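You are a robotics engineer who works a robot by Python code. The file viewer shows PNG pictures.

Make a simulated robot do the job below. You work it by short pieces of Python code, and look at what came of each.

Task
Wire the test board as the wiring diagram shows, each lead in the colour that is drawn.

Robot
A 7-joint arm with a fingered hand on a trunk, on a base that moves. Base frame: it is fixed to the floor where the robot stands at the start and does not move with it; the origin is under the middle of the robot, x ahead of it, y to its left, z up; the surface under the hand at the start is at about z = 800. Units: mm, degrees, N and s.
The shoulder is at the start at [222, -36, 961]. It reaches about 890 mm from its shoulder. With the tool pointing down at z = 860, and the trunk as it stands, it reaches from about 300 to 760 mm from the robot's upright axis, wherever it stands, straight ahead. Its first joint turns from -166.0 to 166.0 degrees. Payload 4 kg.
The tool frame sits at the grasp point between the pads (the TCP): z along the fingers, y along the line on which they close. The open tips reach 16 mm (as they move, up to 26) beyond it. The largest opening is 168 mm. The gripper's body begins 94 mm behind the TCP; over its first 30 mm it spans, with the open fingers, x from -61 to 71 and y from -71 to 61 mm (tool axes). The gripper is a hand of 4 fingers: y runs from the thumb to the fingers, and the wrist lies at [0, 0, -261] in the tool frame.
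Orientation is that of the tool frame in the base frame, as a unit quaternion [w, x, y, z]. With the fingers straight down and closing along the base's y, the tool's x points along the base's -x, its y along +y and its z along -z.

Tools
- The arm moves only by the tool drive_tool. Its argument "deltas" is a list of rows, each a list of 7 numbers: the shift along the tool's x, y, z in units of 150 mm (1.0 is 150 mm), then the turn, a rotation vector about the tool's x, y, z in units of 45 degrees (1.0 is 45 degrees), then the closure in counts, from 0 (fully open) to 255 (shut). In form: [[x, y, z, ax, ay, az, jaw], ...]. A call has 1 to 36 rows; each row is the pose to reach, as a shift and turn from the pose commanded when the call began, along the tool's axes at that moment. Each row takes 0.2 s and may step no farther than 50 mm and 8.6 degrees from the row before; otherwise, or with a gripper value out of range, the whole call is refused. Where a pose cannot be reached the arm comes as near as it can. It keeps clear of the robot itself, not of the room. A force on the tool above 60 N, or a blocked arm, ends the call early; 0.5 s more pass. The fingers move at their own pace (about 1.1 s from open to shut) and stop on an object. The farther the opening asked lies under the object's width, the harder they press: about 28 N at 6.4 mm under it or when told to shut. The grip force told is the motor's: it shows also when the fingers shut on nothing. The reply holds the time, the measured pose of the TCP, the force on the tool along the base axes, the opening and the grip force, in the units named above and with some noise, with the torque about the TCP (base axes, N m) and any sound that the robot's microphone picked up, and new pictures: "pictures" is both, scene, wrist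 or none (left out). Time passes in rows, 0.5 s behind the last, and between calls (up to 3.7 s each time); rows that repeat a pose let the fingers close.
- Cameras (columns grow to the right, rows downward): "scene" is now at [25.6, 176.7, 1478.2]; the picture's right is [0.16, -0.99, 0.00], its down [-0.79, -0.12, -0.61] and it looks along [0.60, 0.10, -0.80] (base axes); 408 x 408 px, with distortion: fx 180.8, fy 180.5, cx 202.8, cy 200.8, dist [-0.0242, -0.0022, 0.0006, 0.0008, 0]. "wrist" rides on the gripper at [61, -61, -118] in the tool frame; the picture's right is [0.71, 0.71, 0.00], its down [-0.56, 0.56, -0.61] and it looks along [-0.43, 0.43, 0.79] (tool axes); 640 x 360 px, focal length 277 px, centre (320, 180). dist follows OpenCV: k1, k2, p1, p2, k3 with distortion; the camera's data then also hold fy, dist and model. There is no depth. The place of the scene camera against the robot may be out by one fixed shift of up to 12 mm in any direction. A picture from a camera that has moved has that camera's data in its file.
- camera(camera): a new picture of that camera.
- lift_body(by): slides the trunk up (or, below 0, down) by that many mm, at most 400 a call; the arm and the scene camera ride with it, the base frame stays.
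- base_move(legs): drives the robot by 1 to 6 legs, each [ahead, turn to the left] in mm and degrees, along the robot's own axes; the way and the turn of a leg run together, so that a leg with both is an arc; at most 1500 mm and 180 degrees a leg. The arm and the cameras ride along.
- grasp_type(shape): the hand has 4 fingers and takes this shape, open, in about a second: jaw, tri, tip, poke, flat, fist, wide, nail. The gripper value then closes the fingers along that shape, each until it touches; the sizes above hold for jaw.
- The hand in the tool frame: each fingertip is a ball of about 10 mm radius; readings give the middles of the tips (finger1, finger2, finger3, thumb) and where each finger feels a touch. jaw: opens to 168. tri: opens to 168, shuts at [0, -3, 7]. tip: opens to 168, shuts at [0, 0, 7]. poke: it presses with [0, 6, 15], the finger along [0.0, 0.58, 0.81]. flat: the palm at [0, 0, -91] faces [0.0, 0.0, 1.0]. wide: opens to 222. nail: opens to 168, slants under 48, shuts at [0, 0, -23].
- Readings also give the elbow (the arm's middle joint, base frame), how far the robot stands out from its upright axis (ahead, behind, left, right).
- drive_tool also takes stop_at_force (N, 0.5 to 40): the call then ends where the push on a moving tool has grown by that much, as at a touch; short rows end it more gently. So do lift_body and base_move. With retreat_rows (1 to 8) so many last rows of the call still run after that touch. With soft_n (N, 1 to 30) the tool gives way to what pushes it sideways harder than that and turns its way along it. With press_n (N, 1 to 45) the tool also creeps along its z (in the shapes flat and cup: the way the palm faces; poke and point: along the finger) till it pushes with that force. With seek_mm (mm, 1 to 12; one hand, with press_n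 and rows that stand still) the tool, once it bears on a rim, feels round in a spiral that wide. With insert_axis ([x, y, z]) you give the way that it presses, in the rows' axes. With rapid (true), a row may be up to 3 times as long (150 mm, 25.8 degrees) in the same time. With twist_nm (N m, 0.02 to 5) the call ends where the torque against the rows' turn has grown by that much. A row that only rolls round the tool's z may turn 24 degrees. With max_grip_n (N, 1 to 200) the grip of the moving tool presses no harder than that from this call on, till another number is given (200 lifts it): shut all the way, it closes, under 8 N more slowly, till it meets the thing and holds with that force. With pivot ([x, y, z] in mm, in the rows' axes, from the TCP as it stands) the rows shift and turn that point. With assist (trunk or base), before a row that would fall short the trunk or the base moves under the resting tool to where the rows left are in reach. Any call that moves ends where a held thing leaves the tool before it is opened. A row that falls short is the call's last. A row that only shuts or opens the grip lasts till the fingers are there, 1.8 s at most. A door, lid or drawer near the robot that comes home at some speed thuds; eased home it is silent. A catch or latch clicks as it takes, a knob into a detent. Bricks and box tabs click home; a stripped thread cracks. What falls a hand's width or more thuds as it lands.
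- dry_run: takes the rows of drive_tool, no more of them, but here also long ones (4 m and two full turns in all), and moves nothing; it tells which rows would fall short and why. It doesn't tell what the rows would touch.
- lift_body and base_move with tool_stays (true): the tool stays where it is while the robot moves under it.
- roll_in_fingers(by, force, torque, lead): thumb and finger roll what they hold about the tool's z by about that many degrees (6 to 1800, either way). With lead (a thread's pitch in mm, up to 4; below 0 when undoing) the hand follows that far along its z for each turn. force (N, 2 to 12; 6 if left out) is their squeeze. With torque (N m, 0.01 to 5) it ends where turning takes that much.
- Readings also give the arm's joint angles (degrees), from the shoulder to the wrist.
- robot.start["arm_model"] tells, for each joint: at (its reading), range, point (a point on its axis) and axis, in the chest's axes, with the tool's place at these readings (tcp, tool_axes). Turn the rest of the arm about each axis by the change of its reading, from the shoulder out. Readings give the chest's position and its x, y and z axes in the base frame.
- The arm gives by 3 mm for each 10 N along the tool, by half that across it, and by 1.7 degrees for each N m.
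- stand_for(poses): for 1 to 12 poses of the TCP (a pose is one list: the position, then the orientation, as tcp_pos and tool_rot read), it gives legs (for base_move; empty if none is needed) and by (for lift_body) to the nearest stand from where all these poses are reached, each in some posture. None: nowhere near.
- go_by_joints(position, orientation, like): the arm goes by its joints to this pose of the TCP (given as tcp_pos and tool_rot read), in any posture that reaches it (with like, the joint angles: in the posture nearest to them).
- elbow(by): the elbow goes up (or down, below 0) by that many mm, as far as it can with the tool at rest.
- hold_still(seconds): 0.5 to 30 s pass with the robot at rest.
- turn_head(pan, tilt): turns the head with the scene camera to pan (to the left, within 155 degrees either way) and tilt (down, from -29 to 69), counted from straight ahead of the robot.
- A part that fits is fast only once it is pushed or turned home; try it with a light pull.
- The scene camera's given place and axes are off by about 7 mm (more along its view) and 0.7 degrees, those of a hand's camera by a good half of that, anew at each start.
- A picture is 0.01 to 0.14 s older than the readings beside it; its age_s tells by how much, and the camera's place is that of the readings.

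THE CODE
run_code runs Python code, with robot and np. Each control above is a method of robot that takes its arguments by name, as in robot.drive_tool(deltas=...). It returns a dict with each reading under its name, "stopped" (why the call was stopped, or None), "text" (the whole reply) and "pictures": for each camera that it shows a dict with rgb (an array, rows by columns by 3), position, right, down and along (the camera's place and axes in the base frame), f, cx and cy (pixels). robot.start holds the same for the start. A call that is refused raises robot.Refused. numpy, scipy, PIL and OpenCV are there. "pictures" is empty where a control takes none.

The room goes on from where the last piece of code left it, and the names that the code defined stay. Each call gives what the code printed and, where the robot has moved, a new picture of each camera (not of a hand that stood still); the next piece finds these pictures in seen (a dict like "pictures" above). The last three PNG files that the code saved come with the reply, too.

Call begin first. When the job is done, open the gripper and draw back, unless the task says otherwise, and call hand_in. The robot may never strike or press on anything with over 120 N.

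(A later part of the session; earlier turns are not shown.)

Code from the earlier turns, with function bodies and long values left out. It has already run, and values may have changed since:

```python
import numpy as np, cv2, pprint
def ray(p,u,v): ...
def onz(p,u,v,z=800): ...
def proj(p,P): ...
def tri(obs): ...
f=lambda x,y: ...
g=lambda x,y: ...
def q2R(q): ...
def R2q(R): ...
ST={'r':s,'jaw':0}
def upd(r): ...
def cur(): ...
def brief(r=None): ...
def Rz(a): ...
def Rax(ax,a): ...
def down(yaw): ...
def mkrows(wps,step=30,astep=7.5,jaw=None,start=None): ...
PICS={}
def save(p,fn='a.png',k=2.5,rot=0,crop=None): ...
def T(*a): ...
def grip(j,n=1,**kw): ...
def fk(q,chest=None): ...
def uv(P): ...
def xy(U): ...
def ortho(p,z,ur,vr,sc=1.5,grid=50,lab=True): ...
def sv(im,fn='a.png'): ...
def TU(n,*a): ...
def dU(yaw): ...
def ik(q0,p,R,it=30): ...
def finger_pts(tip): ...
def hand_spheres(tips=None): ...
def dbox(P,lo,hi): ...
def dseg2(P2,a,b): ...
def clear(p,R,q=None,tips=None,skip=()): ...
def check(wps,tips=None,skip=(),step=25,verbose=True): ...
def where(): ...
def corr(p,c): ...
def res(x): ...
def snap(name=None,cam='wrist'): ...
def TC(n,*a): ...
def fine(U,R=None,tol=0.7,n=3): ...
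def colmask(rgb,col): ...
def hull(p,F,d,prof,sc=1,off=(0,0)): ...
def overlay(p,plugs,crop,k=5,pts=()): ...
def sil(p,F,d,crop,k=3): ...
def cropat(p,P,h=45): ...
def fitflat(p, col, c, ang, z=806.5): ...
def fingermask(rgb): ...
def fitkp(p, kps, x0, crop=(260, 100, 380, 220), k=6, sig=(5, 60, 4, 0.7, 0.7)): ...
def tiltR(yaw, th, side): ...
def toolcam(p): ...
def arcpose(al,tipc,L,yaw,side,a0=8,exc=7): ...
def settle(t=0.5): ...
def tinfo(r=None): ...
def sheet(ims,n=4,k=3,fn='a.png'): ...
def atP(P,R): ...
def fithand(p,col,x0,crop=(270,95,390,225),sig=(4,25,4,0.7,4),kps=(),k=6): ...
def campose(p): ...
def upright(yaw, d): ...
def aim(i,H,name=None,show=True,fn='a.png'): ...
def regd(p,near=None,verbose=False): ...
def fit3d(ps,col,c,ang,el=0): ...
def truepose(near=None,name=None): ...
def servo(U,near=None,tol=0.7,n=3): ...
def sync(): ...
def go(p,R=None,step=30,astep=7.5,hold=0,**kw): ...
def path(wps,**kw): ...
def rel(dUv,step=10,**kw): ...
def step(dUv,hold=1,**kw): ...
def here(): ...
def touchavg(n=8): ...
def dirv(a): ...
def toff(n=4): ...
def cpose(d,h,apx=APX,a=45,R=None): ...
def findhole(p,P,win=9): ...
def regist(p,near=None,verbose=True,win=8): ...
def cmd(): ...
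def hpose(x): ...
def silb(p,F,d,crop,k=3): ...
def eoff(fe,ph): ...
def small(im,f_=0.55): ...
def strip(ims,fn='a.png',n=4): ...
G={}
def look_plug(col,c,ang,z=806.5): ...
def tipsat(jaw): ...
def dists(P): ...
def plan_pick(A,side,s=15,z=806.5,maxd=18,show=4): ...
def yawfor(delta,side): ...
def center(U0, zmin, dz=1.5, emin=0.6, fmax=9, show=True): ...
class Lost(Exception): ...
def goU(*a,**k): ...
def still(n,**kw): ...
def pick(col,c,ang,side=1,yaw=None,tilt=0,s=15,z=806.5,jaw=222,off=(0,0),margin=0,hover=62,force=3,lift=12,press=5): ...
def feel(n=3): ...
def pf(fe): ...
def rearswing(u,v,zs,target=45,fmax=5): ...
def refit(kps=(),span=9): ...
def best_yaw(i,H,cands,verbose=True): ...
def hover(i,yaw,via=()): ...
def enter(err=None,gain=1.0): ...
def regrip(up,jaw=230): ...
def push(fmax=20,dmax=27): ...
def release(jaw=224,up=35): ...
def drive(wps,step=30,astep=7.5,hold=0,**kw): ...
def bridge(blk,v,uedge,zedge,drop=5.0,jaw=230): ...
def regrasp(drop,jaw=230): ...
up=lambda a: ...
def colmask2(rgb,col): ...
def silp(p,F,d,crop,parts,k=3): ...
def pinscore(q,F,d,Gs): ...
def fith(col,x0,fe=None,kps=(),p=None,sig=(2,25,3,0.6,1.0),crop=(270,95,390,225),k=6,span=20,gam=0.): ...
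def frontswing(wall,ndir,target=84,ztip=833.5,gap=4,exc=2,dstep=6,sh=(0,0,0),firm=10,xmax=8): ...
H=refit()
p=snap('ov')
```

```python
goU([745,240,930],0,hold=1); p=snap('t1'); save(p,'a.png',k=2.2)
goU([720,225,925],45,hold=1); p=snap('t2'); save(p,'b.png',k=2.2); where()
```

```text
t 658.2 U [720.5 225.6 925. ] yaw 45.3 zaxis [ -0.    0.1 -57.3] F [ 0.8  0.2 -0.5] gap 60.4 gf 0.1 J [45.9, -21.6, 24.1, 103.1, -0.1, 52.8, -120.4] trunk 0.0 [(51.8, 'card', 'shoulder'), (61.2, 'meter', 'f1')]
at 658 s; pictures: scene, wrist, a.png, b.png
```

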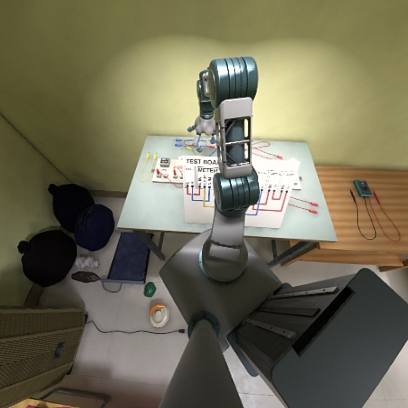

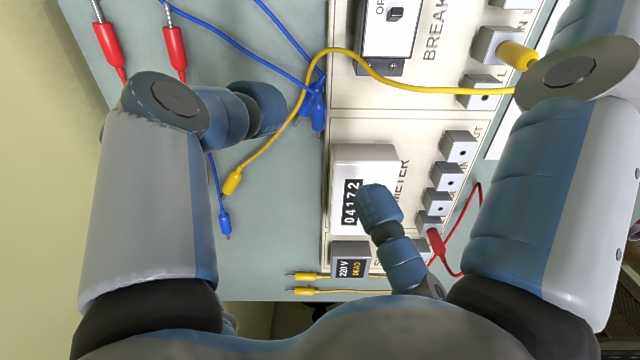

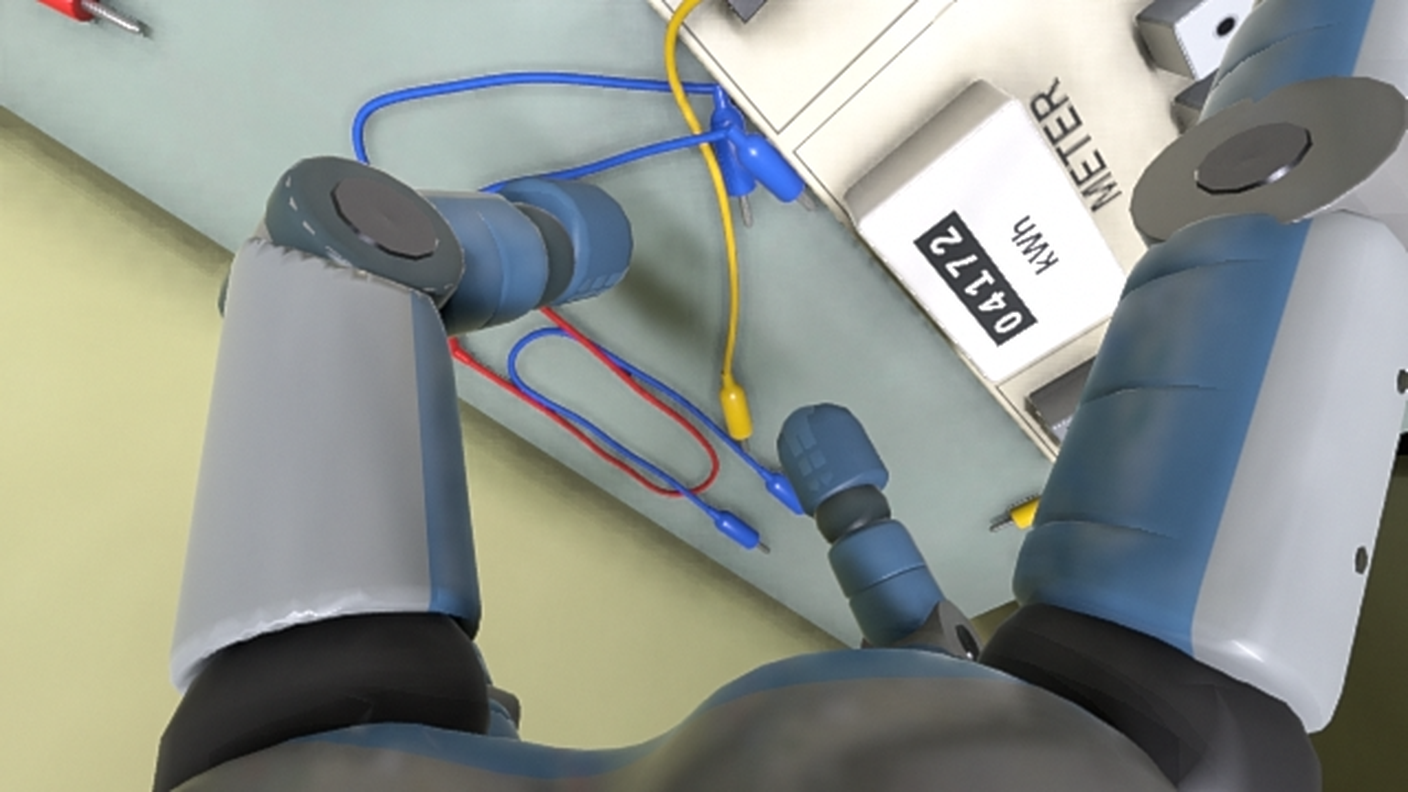

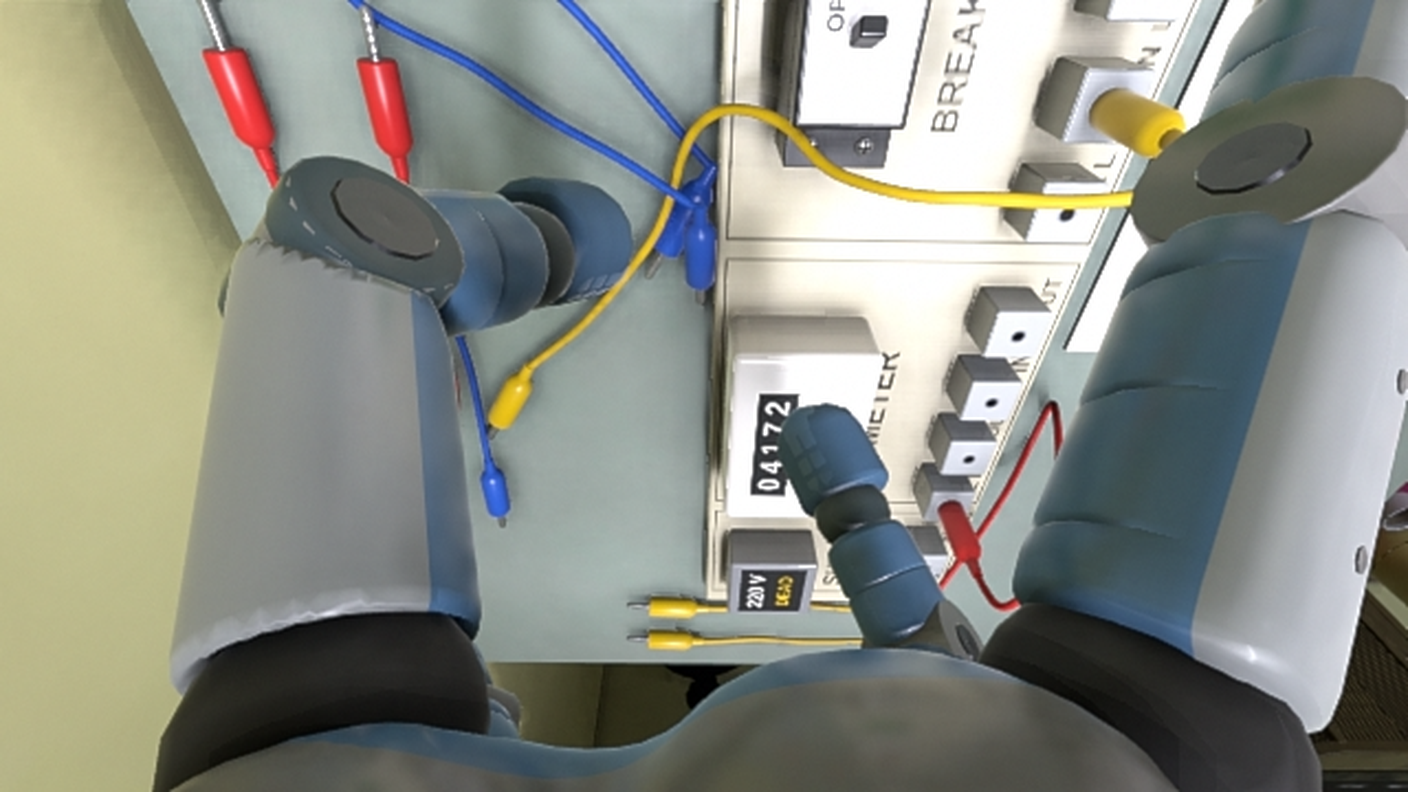

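```python
p1,p2=regd(PICS['t1']),regd(PICS['t2'])
for nm,a,b in [('cross',(707,140),(675,197)),('up relief',(730,130),(697,207)),('up tip',(812,210),(700,303)),('up front',(793,192),(700,287)),('low relief',(718,90),(711,168)),('low tip',(747,222),(650,275)),('yel tip',(745,450),(490,438)),('yel relief',(729,375),(529,368))]:
    print(nm,tri([(p1,a[0]/2.2,a[1]/2.2),(p2,b[0]/2.2,b[1]/2.2)]))
sv(np.hstack([ortho(p1,805,(700,870),(110,300),sc=4,grid=20),ortho(p2,805,(700,870),(110,300),sc=4,grid=20)]),'a.png')
```

```text
cross (array([686.6, 341.6, 819. ]), [0.2, 0.2])
up relief (array([677.8, 343.4, 820.3]), [0.3, 0.3])
up tip (array([669.2, 390. , 810.2]), [0.1, 0.1])
up front (array([671. , 375.5, 821.5]), [0.7, 0.7])
low relief (array([674.7, 331.8, 810.4]), [0.0, 0.0])
low tip (array([692.2, 376.8, 816.3]), [0.1, 0.1])
yel tip (array([761.2, 480.6, 816.7]), [0.3, 0.3])
yel relief (array([743.9, 440.8, 807.2]), [0.2, 0.2])
at 658 s; pictures: a.png
```

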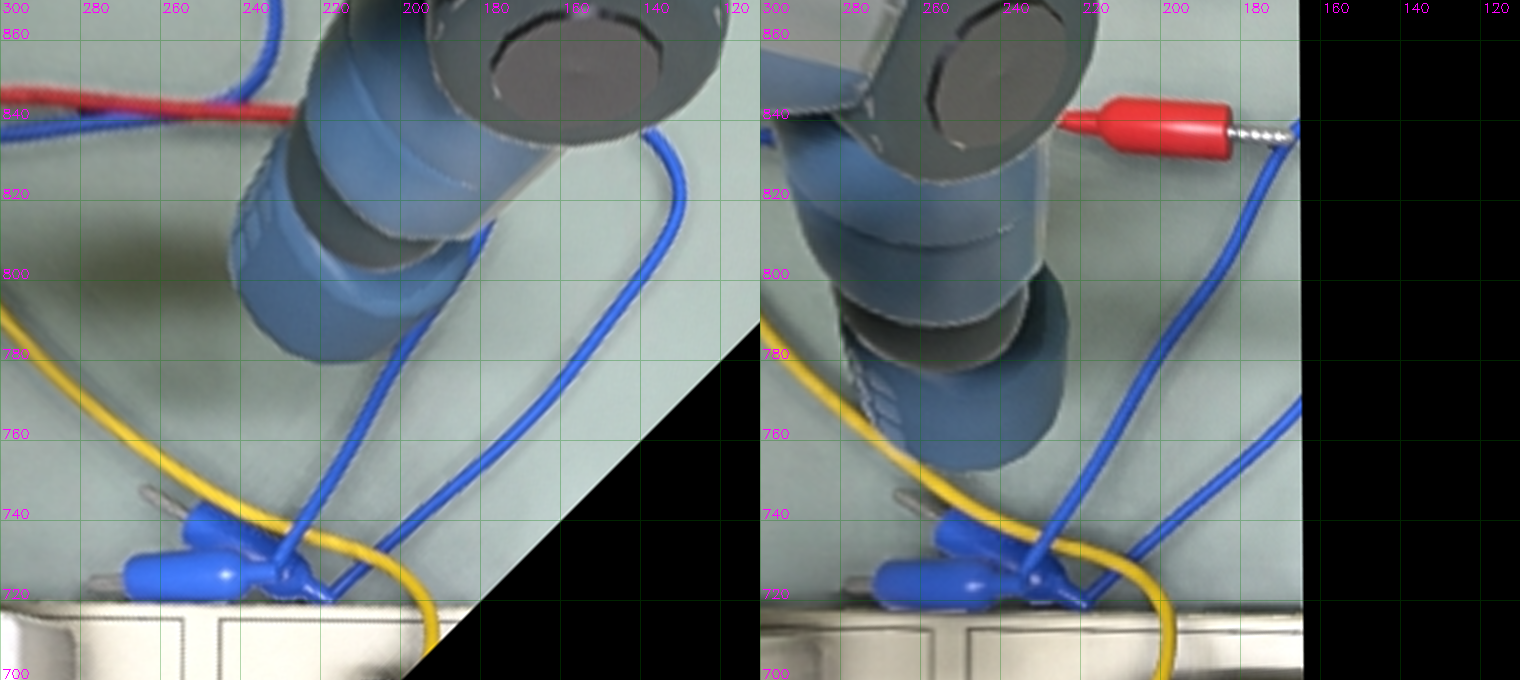

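```python
import linecache
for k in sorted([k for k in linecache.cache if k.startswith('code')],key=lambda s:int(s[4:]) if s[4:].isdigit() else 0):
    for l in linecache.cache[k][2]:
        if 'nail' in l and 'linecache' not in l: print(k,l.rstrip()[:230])
for yaw in (-25,-20,-15,-10,-5,0):
    print(yaw,clear(xy([755,215,822]),dU(yaw),tips=tipsat(225))[:3])
```

```text
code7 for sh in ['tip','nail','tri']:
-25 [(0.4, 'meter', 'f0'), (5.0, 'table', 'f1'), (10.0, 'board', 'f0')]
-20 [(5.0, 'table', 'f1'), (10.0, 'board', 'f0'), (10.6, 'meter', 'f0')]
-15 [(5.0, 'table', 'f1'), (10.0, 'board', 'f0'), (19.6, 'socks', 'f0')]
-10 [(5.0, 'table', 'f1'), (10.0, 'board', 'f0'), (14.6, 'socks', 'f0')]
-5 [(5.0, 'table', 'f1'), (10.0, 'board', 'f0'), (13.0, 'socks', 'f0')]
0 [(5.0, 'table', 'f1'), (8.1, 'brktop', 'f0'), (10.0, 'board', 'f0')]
at 658 s; pictures: none, as the robot has not moved
```

```python
goU([735,235,950],0,hold=1)
r=upd(robot.grasp_type(shape='nail')); ST['jaw']=0; ims=[]
for j in [170,190,205,215,225,235,245,255]:
    r=grip(j); settle(); r=ST['r']; print(j,r['finger_gap'],r['fingertips'],np.round(uv(cur()[0]),1))
    if j in (190,215,235,255): ims.append(cv2.resize(snap()['rgb'][70:290,200:440],None,fx=3,fy=3,interpolation=cv2.INTER_CUBIC))
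sv(np.vstack([np.hstack(ims[:2]),np.hstack(ims[2:])]),'a.png')
```

```text
170 55.8 [[123.2, 0.1, -12.4], [0.0, 36.7, -14.3], [-124.7, 0.6, -12.1], [0.2, -36.7, -14.5]] [735.9 234.4 951.4]
190 43.5 [[124.4, -0.2, -12.8], [-0.1, 30.9, -23.9], [-123.9, 0.4, -12.0], [-0.2, -31.9, -22.8]] [735.9 234.4 951.4]
205 32.6 [[124.0, 0.2, -12.4], [-0.5, 26.6, -22.5], [-123.7, 0.6, -12.7], [-0.1, -25.5, -22.8]] [735.9 234.4 951.4]
215 26.3 [[124.0, 0.7, -13.5], [0.4, 21.9, -23.6], [-124.2, -0.1, -11.8], [0.5, -23.1, -22.4]] [735.9 234.4 951.4]
225 19.9 [[125.2, 0.1, -13.1], [0.3, 19.5, -24.3], [-123.6, -0.1, -12.0], [0.3, -19.1, -22.8]] [735.9 234.4 951.4]
235 13.2 [[125.1, -0.1, -12.9], [-0.3, 16.0, -24.5], [-124.0, 0.2, -12.9], [-0.3, -15.8, -23.4]] [735.9 234.4 951.4]
245 6.6 [[124.7, 0.1, -12.8], [0.1, 12.7, -23.4], [-124.1, 0.3, -12.7], [0.0, -11.8, -23.1]] [735.9 234.4 951.4]
255 0.0 [[108.9, 0.4, 0.2], [-0.5, 7.4, -24.7], [-108.4, 0.4, 0.4], [-0.2, -5.9, -25.1]] [735.9 234.4 951.4]
at 675 s; pictures: scene, wrist, a.png
```

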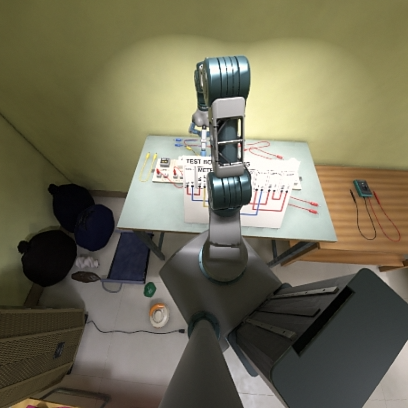

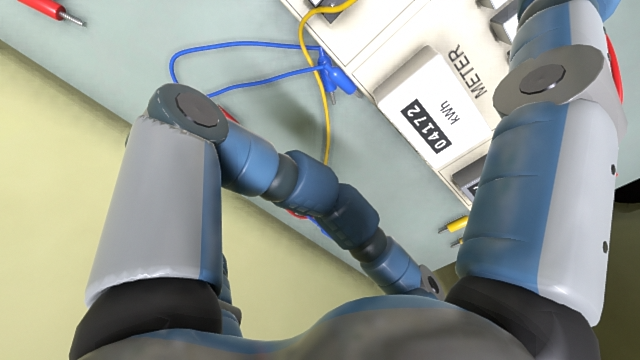

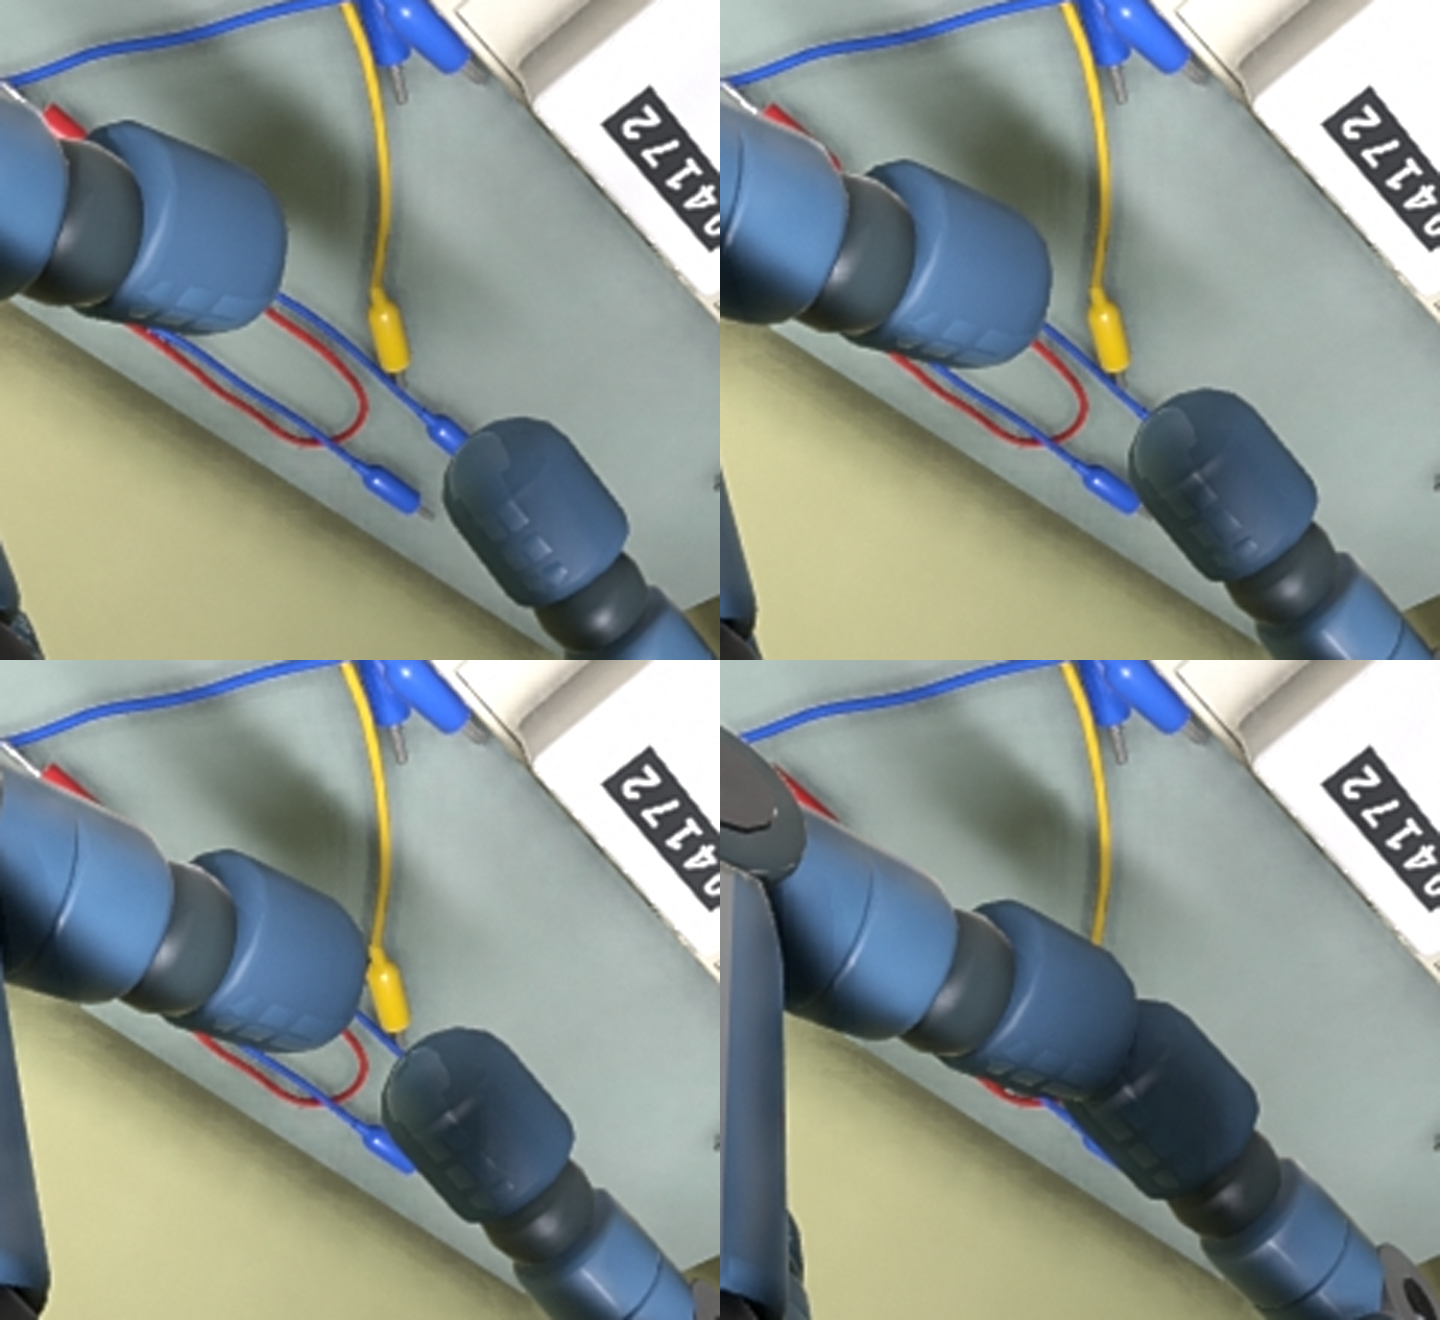

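```python
r=upd(robot.grasp_type(shape='tip')); ST['jaw']=0; grip(165); sync()
goU([757,216,880],-15,hold=1); grip(226)
p=regd(snap('c1')); t,R=campose(p); print(uv(t),p.get('off'))
goU([757,216,845],-15,hold=1,margin=5); p2=regd(snap('c2'))
sv(np.hstack([ortho(p,813,(700,820),(160,290),sc=5,grid=10),ortho(p2,813,(700,820),(160,290),sc=5,grid=10)]),'a.png'); where()
```

```text
[757.3 219.1 879.7] None
t 681.7 U [755.6 216.4 843.7] yaw -15.1 zaxis [ -0.3  -0.2 -57.3] F [-0.7 -0.3 -0.5] gap 19.5 gf 0.1 J [38.1, -8.5, 39.1, 97.2, 0.1, 43.8, -65.5] trunk 0.0 [(22.0, 'meter', 'f0'), (22.8, 'socks', 'f0')]
at 682 s; pictures: scene, wrist, a.png
```

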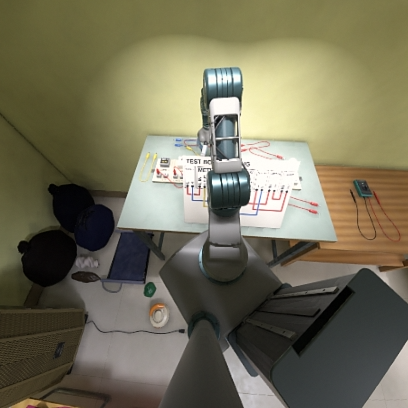

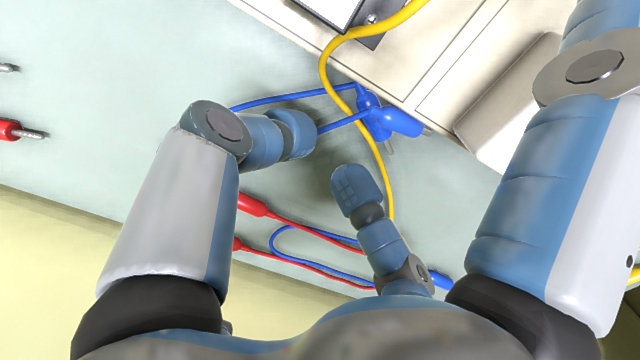

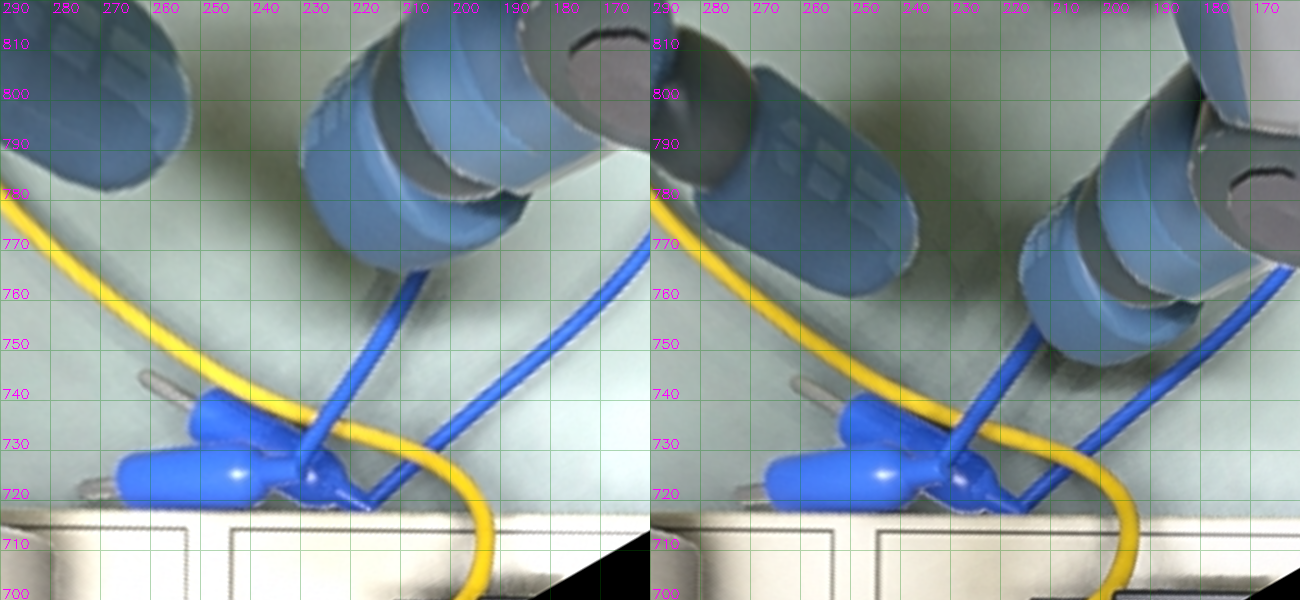

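```python
goU([753,213.5,832],-15,hold=1,margin=3); r=rel([0,0,-12.5],step=1.5,stop_at_force=2.5); im0=snap()['rgb'][70:250,240:420]; where()
for i in range(3): grip(255,n=3,max_grip_n=8)
tinfo(); im1=snap()['rgb'][70:250,240:420]
rel([4,-3,20],step=5,hold=1); tinfo(); im2=snap()['rgb'][70:250,240:420]
sv(cv2.resize(np.hstack([im0,im1,im2]),None,fx=2.8,fy=2.8,interpolation=cv2.INTER_CUBIC),'a.png')
```

```text
t 684.5 U [751.9 213.8 819.3] yaw -15.1 zaxis [ -0.1  -0.1 -57.3] F [ 0.5 -0.3  0.5] gap 19.5 gf 0.0 J [38.3, -8.5, 41.9, 98.3, 0.2, 39.9, -65.7] trunk 0.0 [(1.8, 'table', 'f3'), (7.5, 'board', 'f0')]
  gap 0.2 gf 7.9 tips [-0.1, 10.2, 7.8] [-0.6, -7.9, 9.4] idle [110.8, 0.5, -2.5] touch [[111.4, 0.3, 4.9], None, [-91.4, -0.9, 10.1], None] meanF [-1.57, 0.35, 3.97]
  gap 0.2 gf 7.8 tips [-0.1, 10.2, 7.8] [-0.6, -7.9, 9.4] idle [97.1, 0.2, 5.3] touch None meanF None
at 690 s; pictures: scene, wrist, a.png
```

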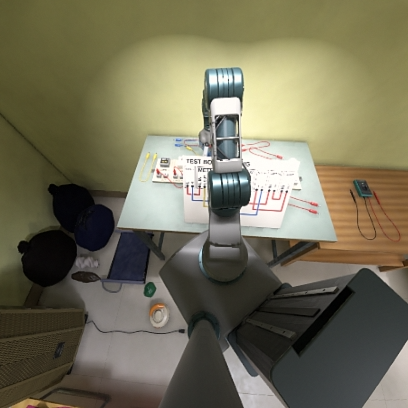

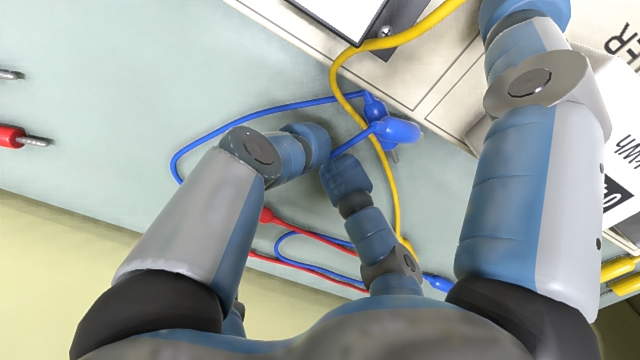

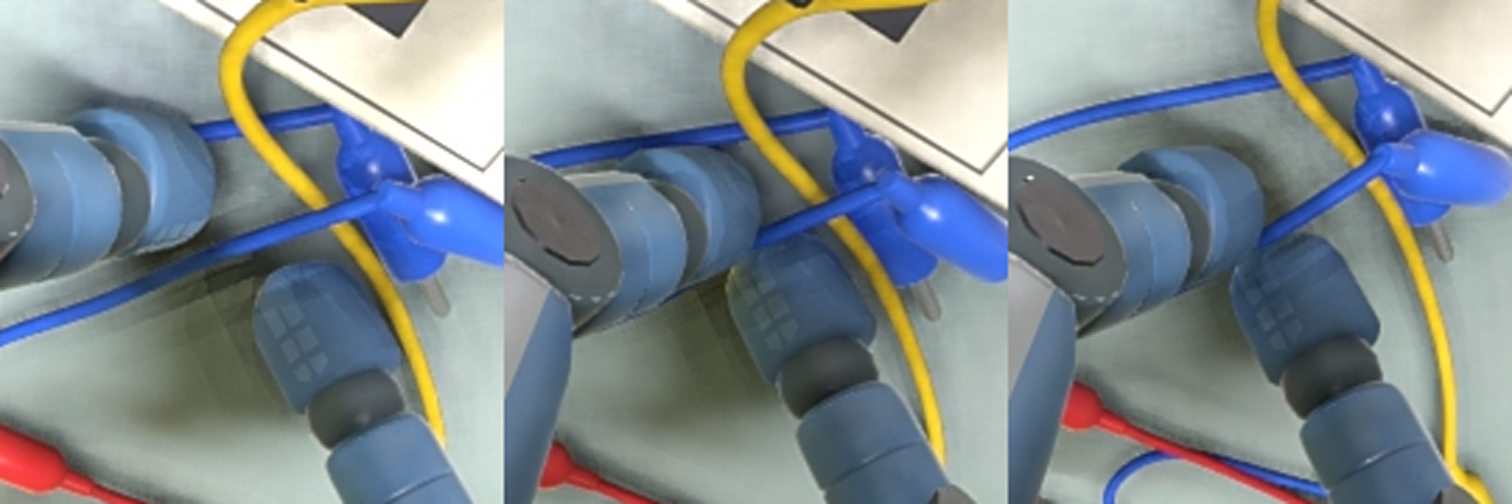

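```python
goU([765,205,880],-15,step=10,margin=3,hold=1); im0=snap()['rgb']
goU([785,165,880],-30,step=12,margin=3,hold=1); im1=snap()['rgb']; tinfo(); where()
sv(np.vstack([im0,im1]),'a.png')
```

```text
gap 0.2 gf 8.4 tips [-0.1, 10.2, 7.8] [-0.6, -7.9, 9.4] idle [97.1, 0.2, 5.3] touch None meanF None
t 692.7 U [784.6 163.2 880.2] yaw -30.1 zaxis [  0.1   0.1 -57.3] F [-0.1 -0.7  0.3] gap 0.2 gf 8.4 J [39.8, -3.5, 38.7, 89.2, 0.0, 52.0, -57.0] trunk 0.0 [(5.9, 'brktop', 'f0'), (23.9, 'breaker', 'f0')]
at 693 s; pictures: scene, wrist, a.png
```

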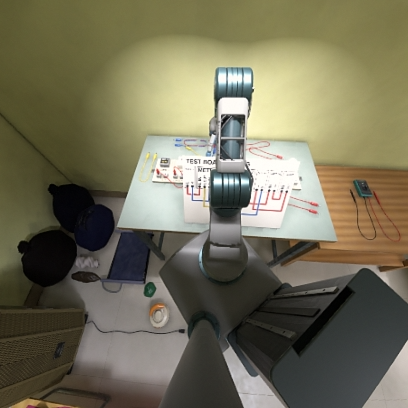

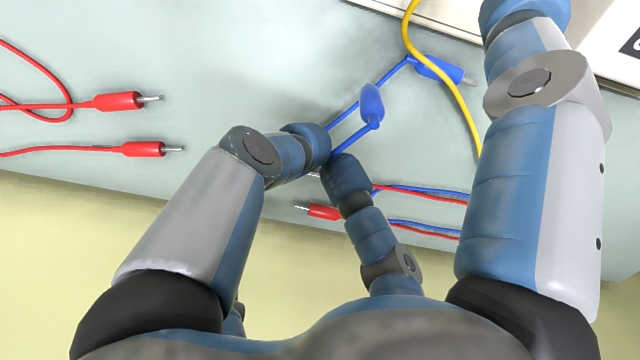

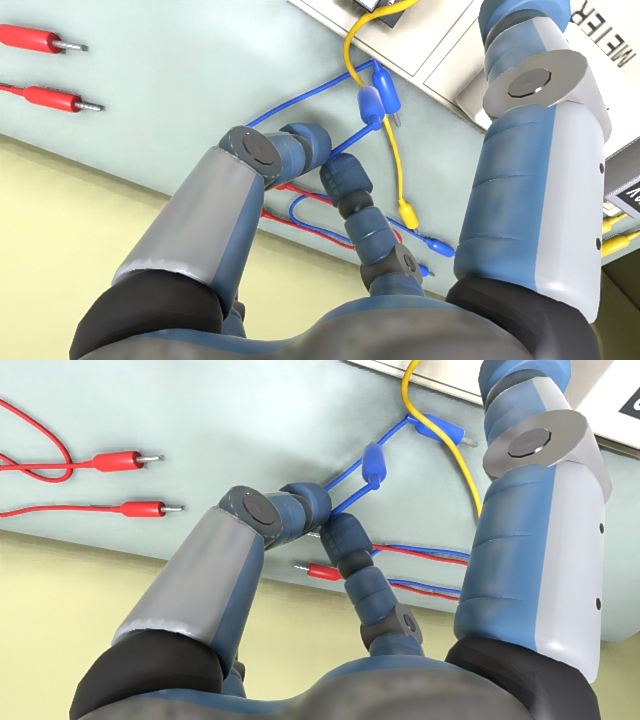

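```python
goU([795,165,892],-30,step=12,margin=3); goU([790,170,892],-90,step=12,margin=3,hold=2)
path([([790,170,874],dU(-90)),([790,145,860],dU(-90)),([790,128,842],dU(-90)),([790,118,826],dU(-90))],step=8,hold=1); im0=snap()['rgb']
grip(215,n=2); rel([0,0,30],step=8); grip(165,max_grip_n=200); goU([790,170,930],-90,hold=1)
p=snap('t3'); sv(ortho(p,806,(700,900),(40,300),sc=4,grid=20),'a.png'); where()
```

```text
t 704.0 U [791.  170.1 929.1] yaw -90.1 zaxis [  0.1  -0.2 -57.3] F [ 0.6  0.2 -0.5] gap 58.2 gf 0.1 J [31.3, 7.3, 35.0, 84.4, 0.3, 60.5, 0.4] trunk 0.0 [(45.9, 'wall', 'f1'), (52.0, 'card', 'shoulder')]
at 704 s; pictures: scene, wrist, a.png
```

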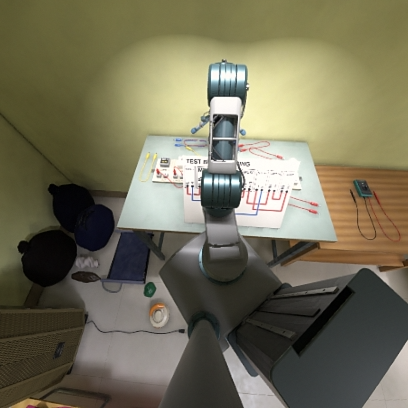

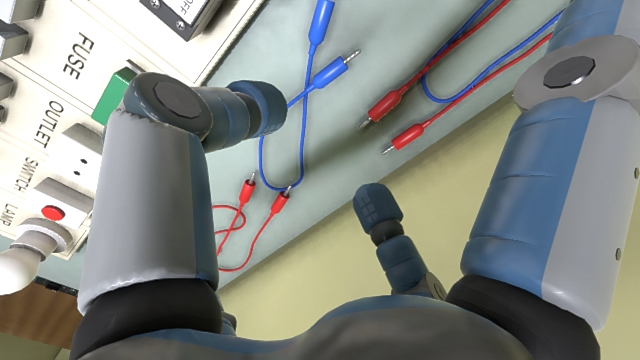

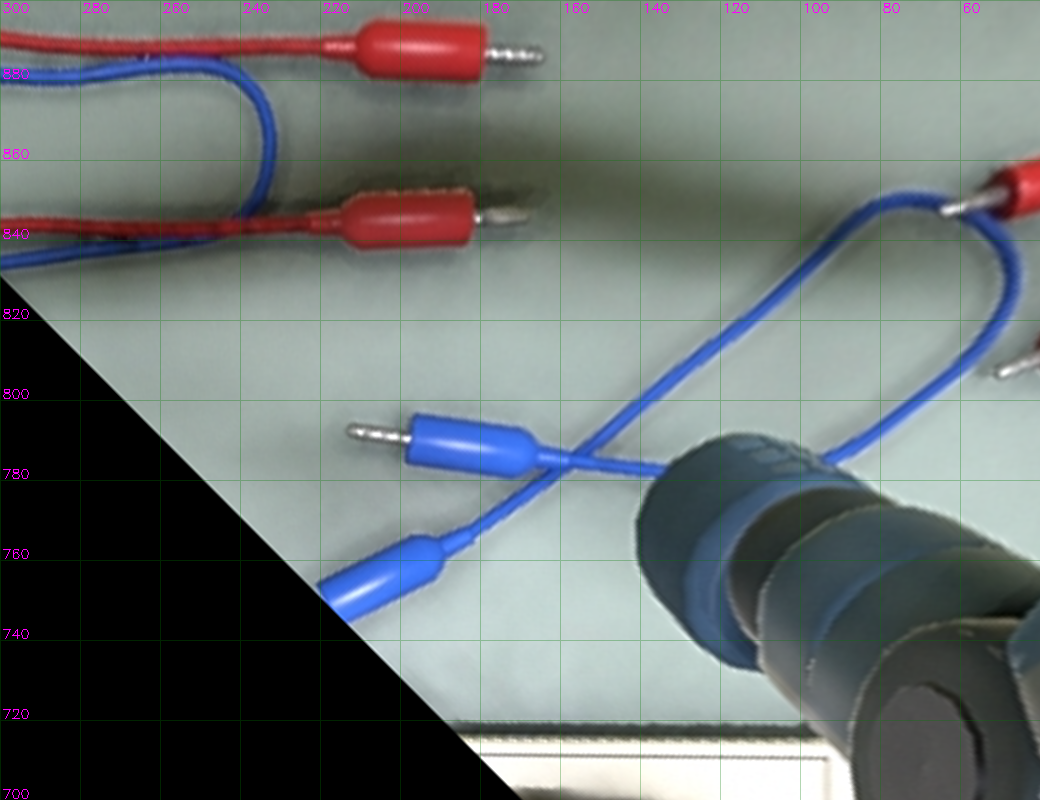

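```python
goU([815,320,900],-122,hold=1,margin=5); A=look_plug('y',(820,335),55); sv(A['im'],'a.png'); save(PICS['lp'],'b.png',k=2); kw=plan_pick(A,1,s=17.5,maxd=6); where()
```

```text
plug F [825.9 344.1 806.5] ang 58.3 fill 0.91 cmd-cam [ 1.5 -1.4 -1.8]
   (np.float64(6.0), {'yaw': -121.70463186654739, 'tilt': 0, 'jaw': 220, 'off': [0.0, -0.0]}, 0.0, (22.6, 'board', 'f2'))
   (np.float64(5.9), {'yaw': -124.70463186654739, 'tilt': 0, 'jaw': 220, 'off': [0.0, -0.0]}, -3.0, (18.0, 'board', 'f2'))
   (np.float64(5.9), {'yaw': -118.70463186654739, 'tilt': 0, 'jaw': 220, 'off': [0.0, -0.0]}, 3.0, (27.6, 'board', 'f2'))
   (np.float64(5.6), {'yaw': -127.70463186654739, 'tilt': 0, 'jaw': 220, 'off': [0.0, -0.0]}, -6.0, (13.9, 'board', 'f2'))
t 705.6 U [813.4 320.9 900.4] yaw -122.1 zaxis [  0.1   0.4 -57.3] F [0.  0.1 0.2] gap 58.2 gf 0.0 J [18.3, 7.3, 48.1, 67.7, -0.7, 64.0, 46.2] trunk 0.0 [(28.4, 'wall', 'f0'), (58.0, 'brktop', 'f2')]
at 706 s; pictures: scene, wrist, a.png, b.png
```

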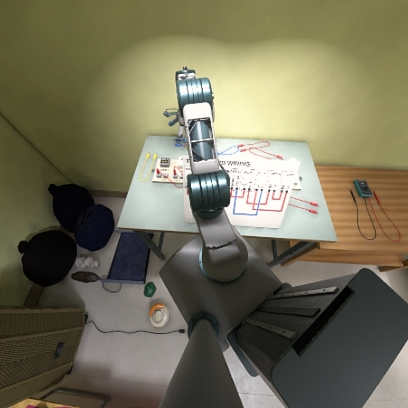

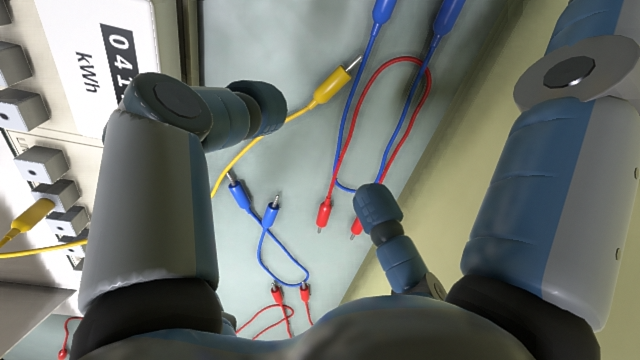

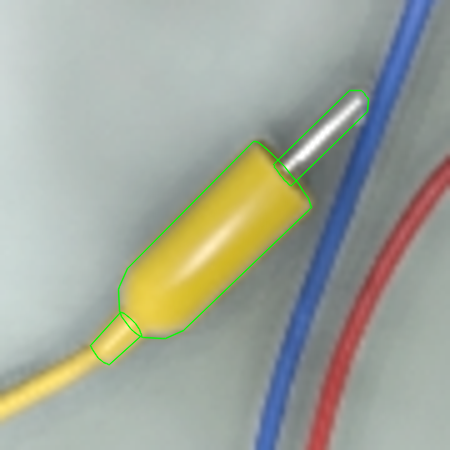

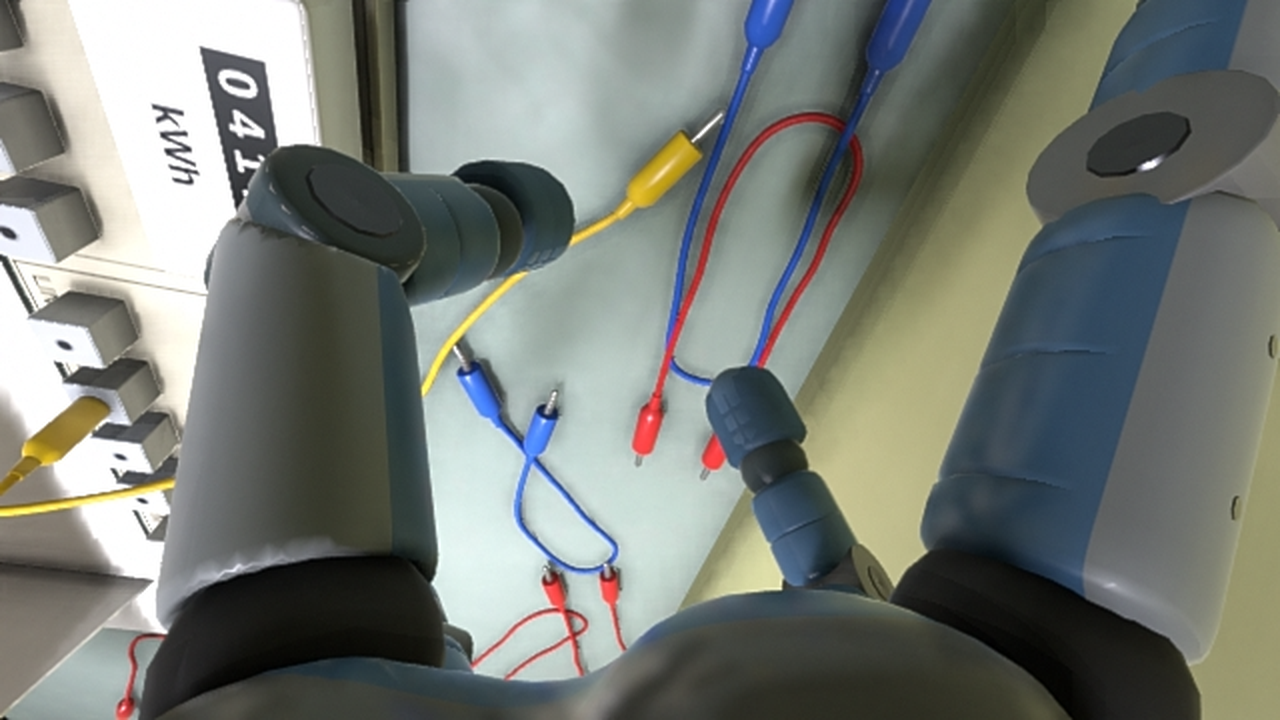

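```python
o=uv(dU(-121.7)[:,1])*-1.0
H=pick('y',(818,331),58,side=1,s=19,jaw=225,off=o[:2],press=6); where()
```

```text
plug F [825.  344.9 806.5] ang 57.7 fill 0.91 cmd-cam [ 1.4 -2.1 -0.9]
  clear [(19.4, 'board', 'f2'), (27.8, 'wall', 'f0'), (41.9, 'breaker', 'f2')]
STOPPED stopped in row 8: the force on the tool changed by as much as was aske
  down at [816.4 329.3 819.3] None
  press [-0.4 -0.1  2.4] None
  press [-0.8  0.6  5.5] None
  gap 5.8 gf 3.4 tips [0.4, 15.2, 7.2] [-0.4, -10.1, 6.8] idle [113.6, 0.6, -5.0] touch [None, [-0.2, 9.4, 11.3], None, [0.8, -2.7, 9.8]] meanF [1.83, -0.66, 6.14]
  gap 5.3 gf 2.6 tips [0.3, 13.5, 7.6] [-0.4, -10.1, 6.8] idle [111.7, 0.0, -3.2] touch [None, [-0.2, 6.9, 9.7], None, [-0.5, -3.3, 9.7]] meanF [-0.13, 0.25, -0.16]
  held [19.8  1.4  1.   1.6  5.4] off [-0.1  3.1] chord 10.100000000000001
t 718.8 U [815.9 329.  829.2] yaw -122.2 zaxis [ -0.3   0.  -57.3] F [-0.4 -0.3  0. ] gap 5.3 gf 2.6 J [17.8, 7.0, 57.3, 66.3, 0.0, 56.5, 46.4] trunk 0.0 [(11.5, 'table', 'f1'), (27.3, 'board', 'f2')]
at 719 s; pictures: scene, wrist, a.png
```

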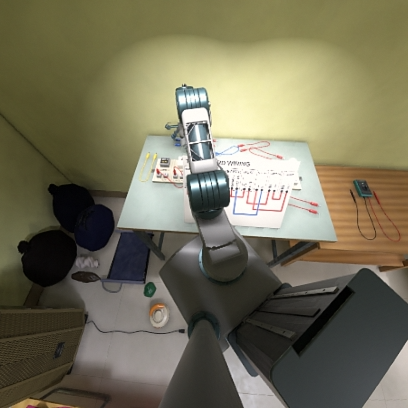

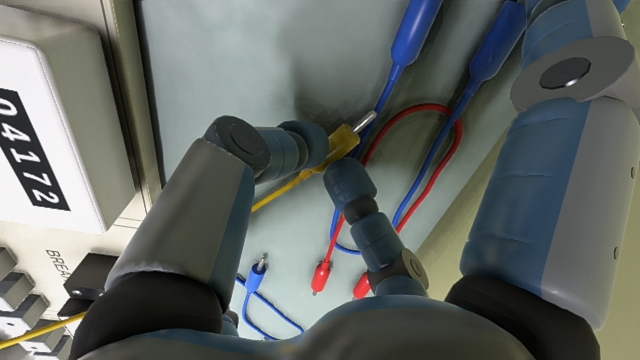

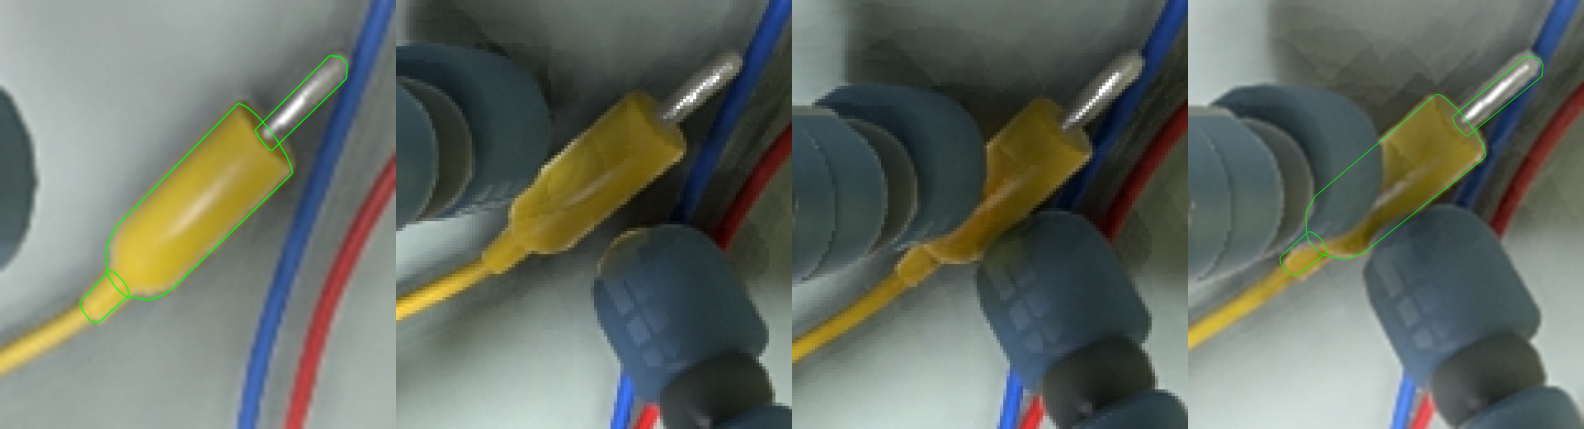

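```python
goU([805,325,888],-122,step=10,margin=3); goU([770,320,892],-80,step=12,astep=5,margin=3); goU([715,315,892],0,step=12,astep=5,margin=3,hold=1); H=refit()
H=bridge(4,308,653,850.3); where()
```

```text
refit [19.4  0.8  1.7  1.5  5.4] tip [35.3  2.5 12.8] off [-0.3  3. ] y 1.4 chord 8.4 dist 23.6 zc 7.2
  shift [-1.2  0.2 -0. ] [ 0.7 -0.2  0. ]
  supported at 864.4 F [-0.8  0.2  4.4] off [-1.5  4.5] y 1.0 chord 9.7 dist 20.2 zc 5.9 [19.9 13.4 -0.   1.5  6.9]
Traceback (most recent call last):
  File "code117", line 2, in <module>
    H=bridge(4,308,653,850.3); where()
  File "code81", line 14, in bridge
    return regrasp(drop,jaw)
  File "code81", line 23, in regrasp
    if fe is None: strip(ims+[snap()['rgb'][95:225,270:390]]); raise Lost('no regrasp')
                                                               ^^^^^^^^^^^^^^^^^^^^^^^^
Lost: no regrasp
at 738 s; pictures: scene, wrist, a.png
```

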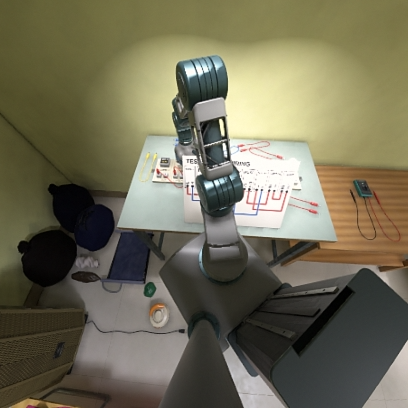

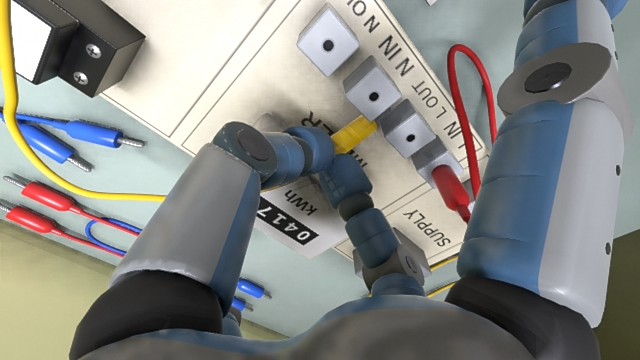

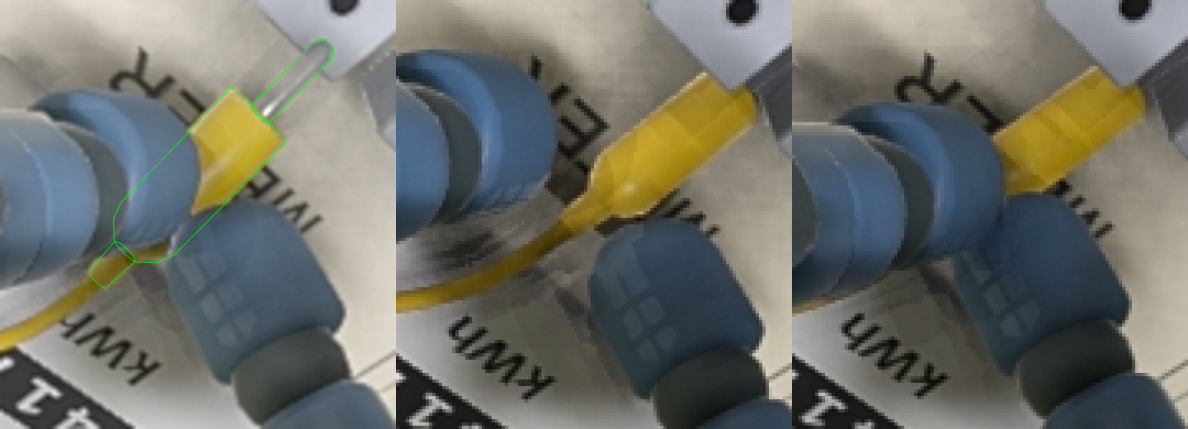

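```python
grip(200,n=1); sync(); U0=here()[0]; goU(U0+[0,0,22],0,margin=2,hold=1); p1=regd(snap('a'),4)
goU([640,312,890],-45,margin=2,hold=1); p2=regd(snap('b'),4)
A=fit3d([p1,p2],'y',(622,317,830),160,25); print(A['F'],A['ang'],A['el'],'tip',A['F']+16*A['d'],'relief',A['F']-40*A['d']); sv(A['im'],'a.png'); save(p2,'b.png',k=2)
```

```text
[612.4 323.5 826. ] 157.02904290678535 36.07088240409291 tip [600.5 328.5 816.6] relief [642.2 310.8 849.5]
at 742 s; pictures: scene, wrist, a.png, b.png
```

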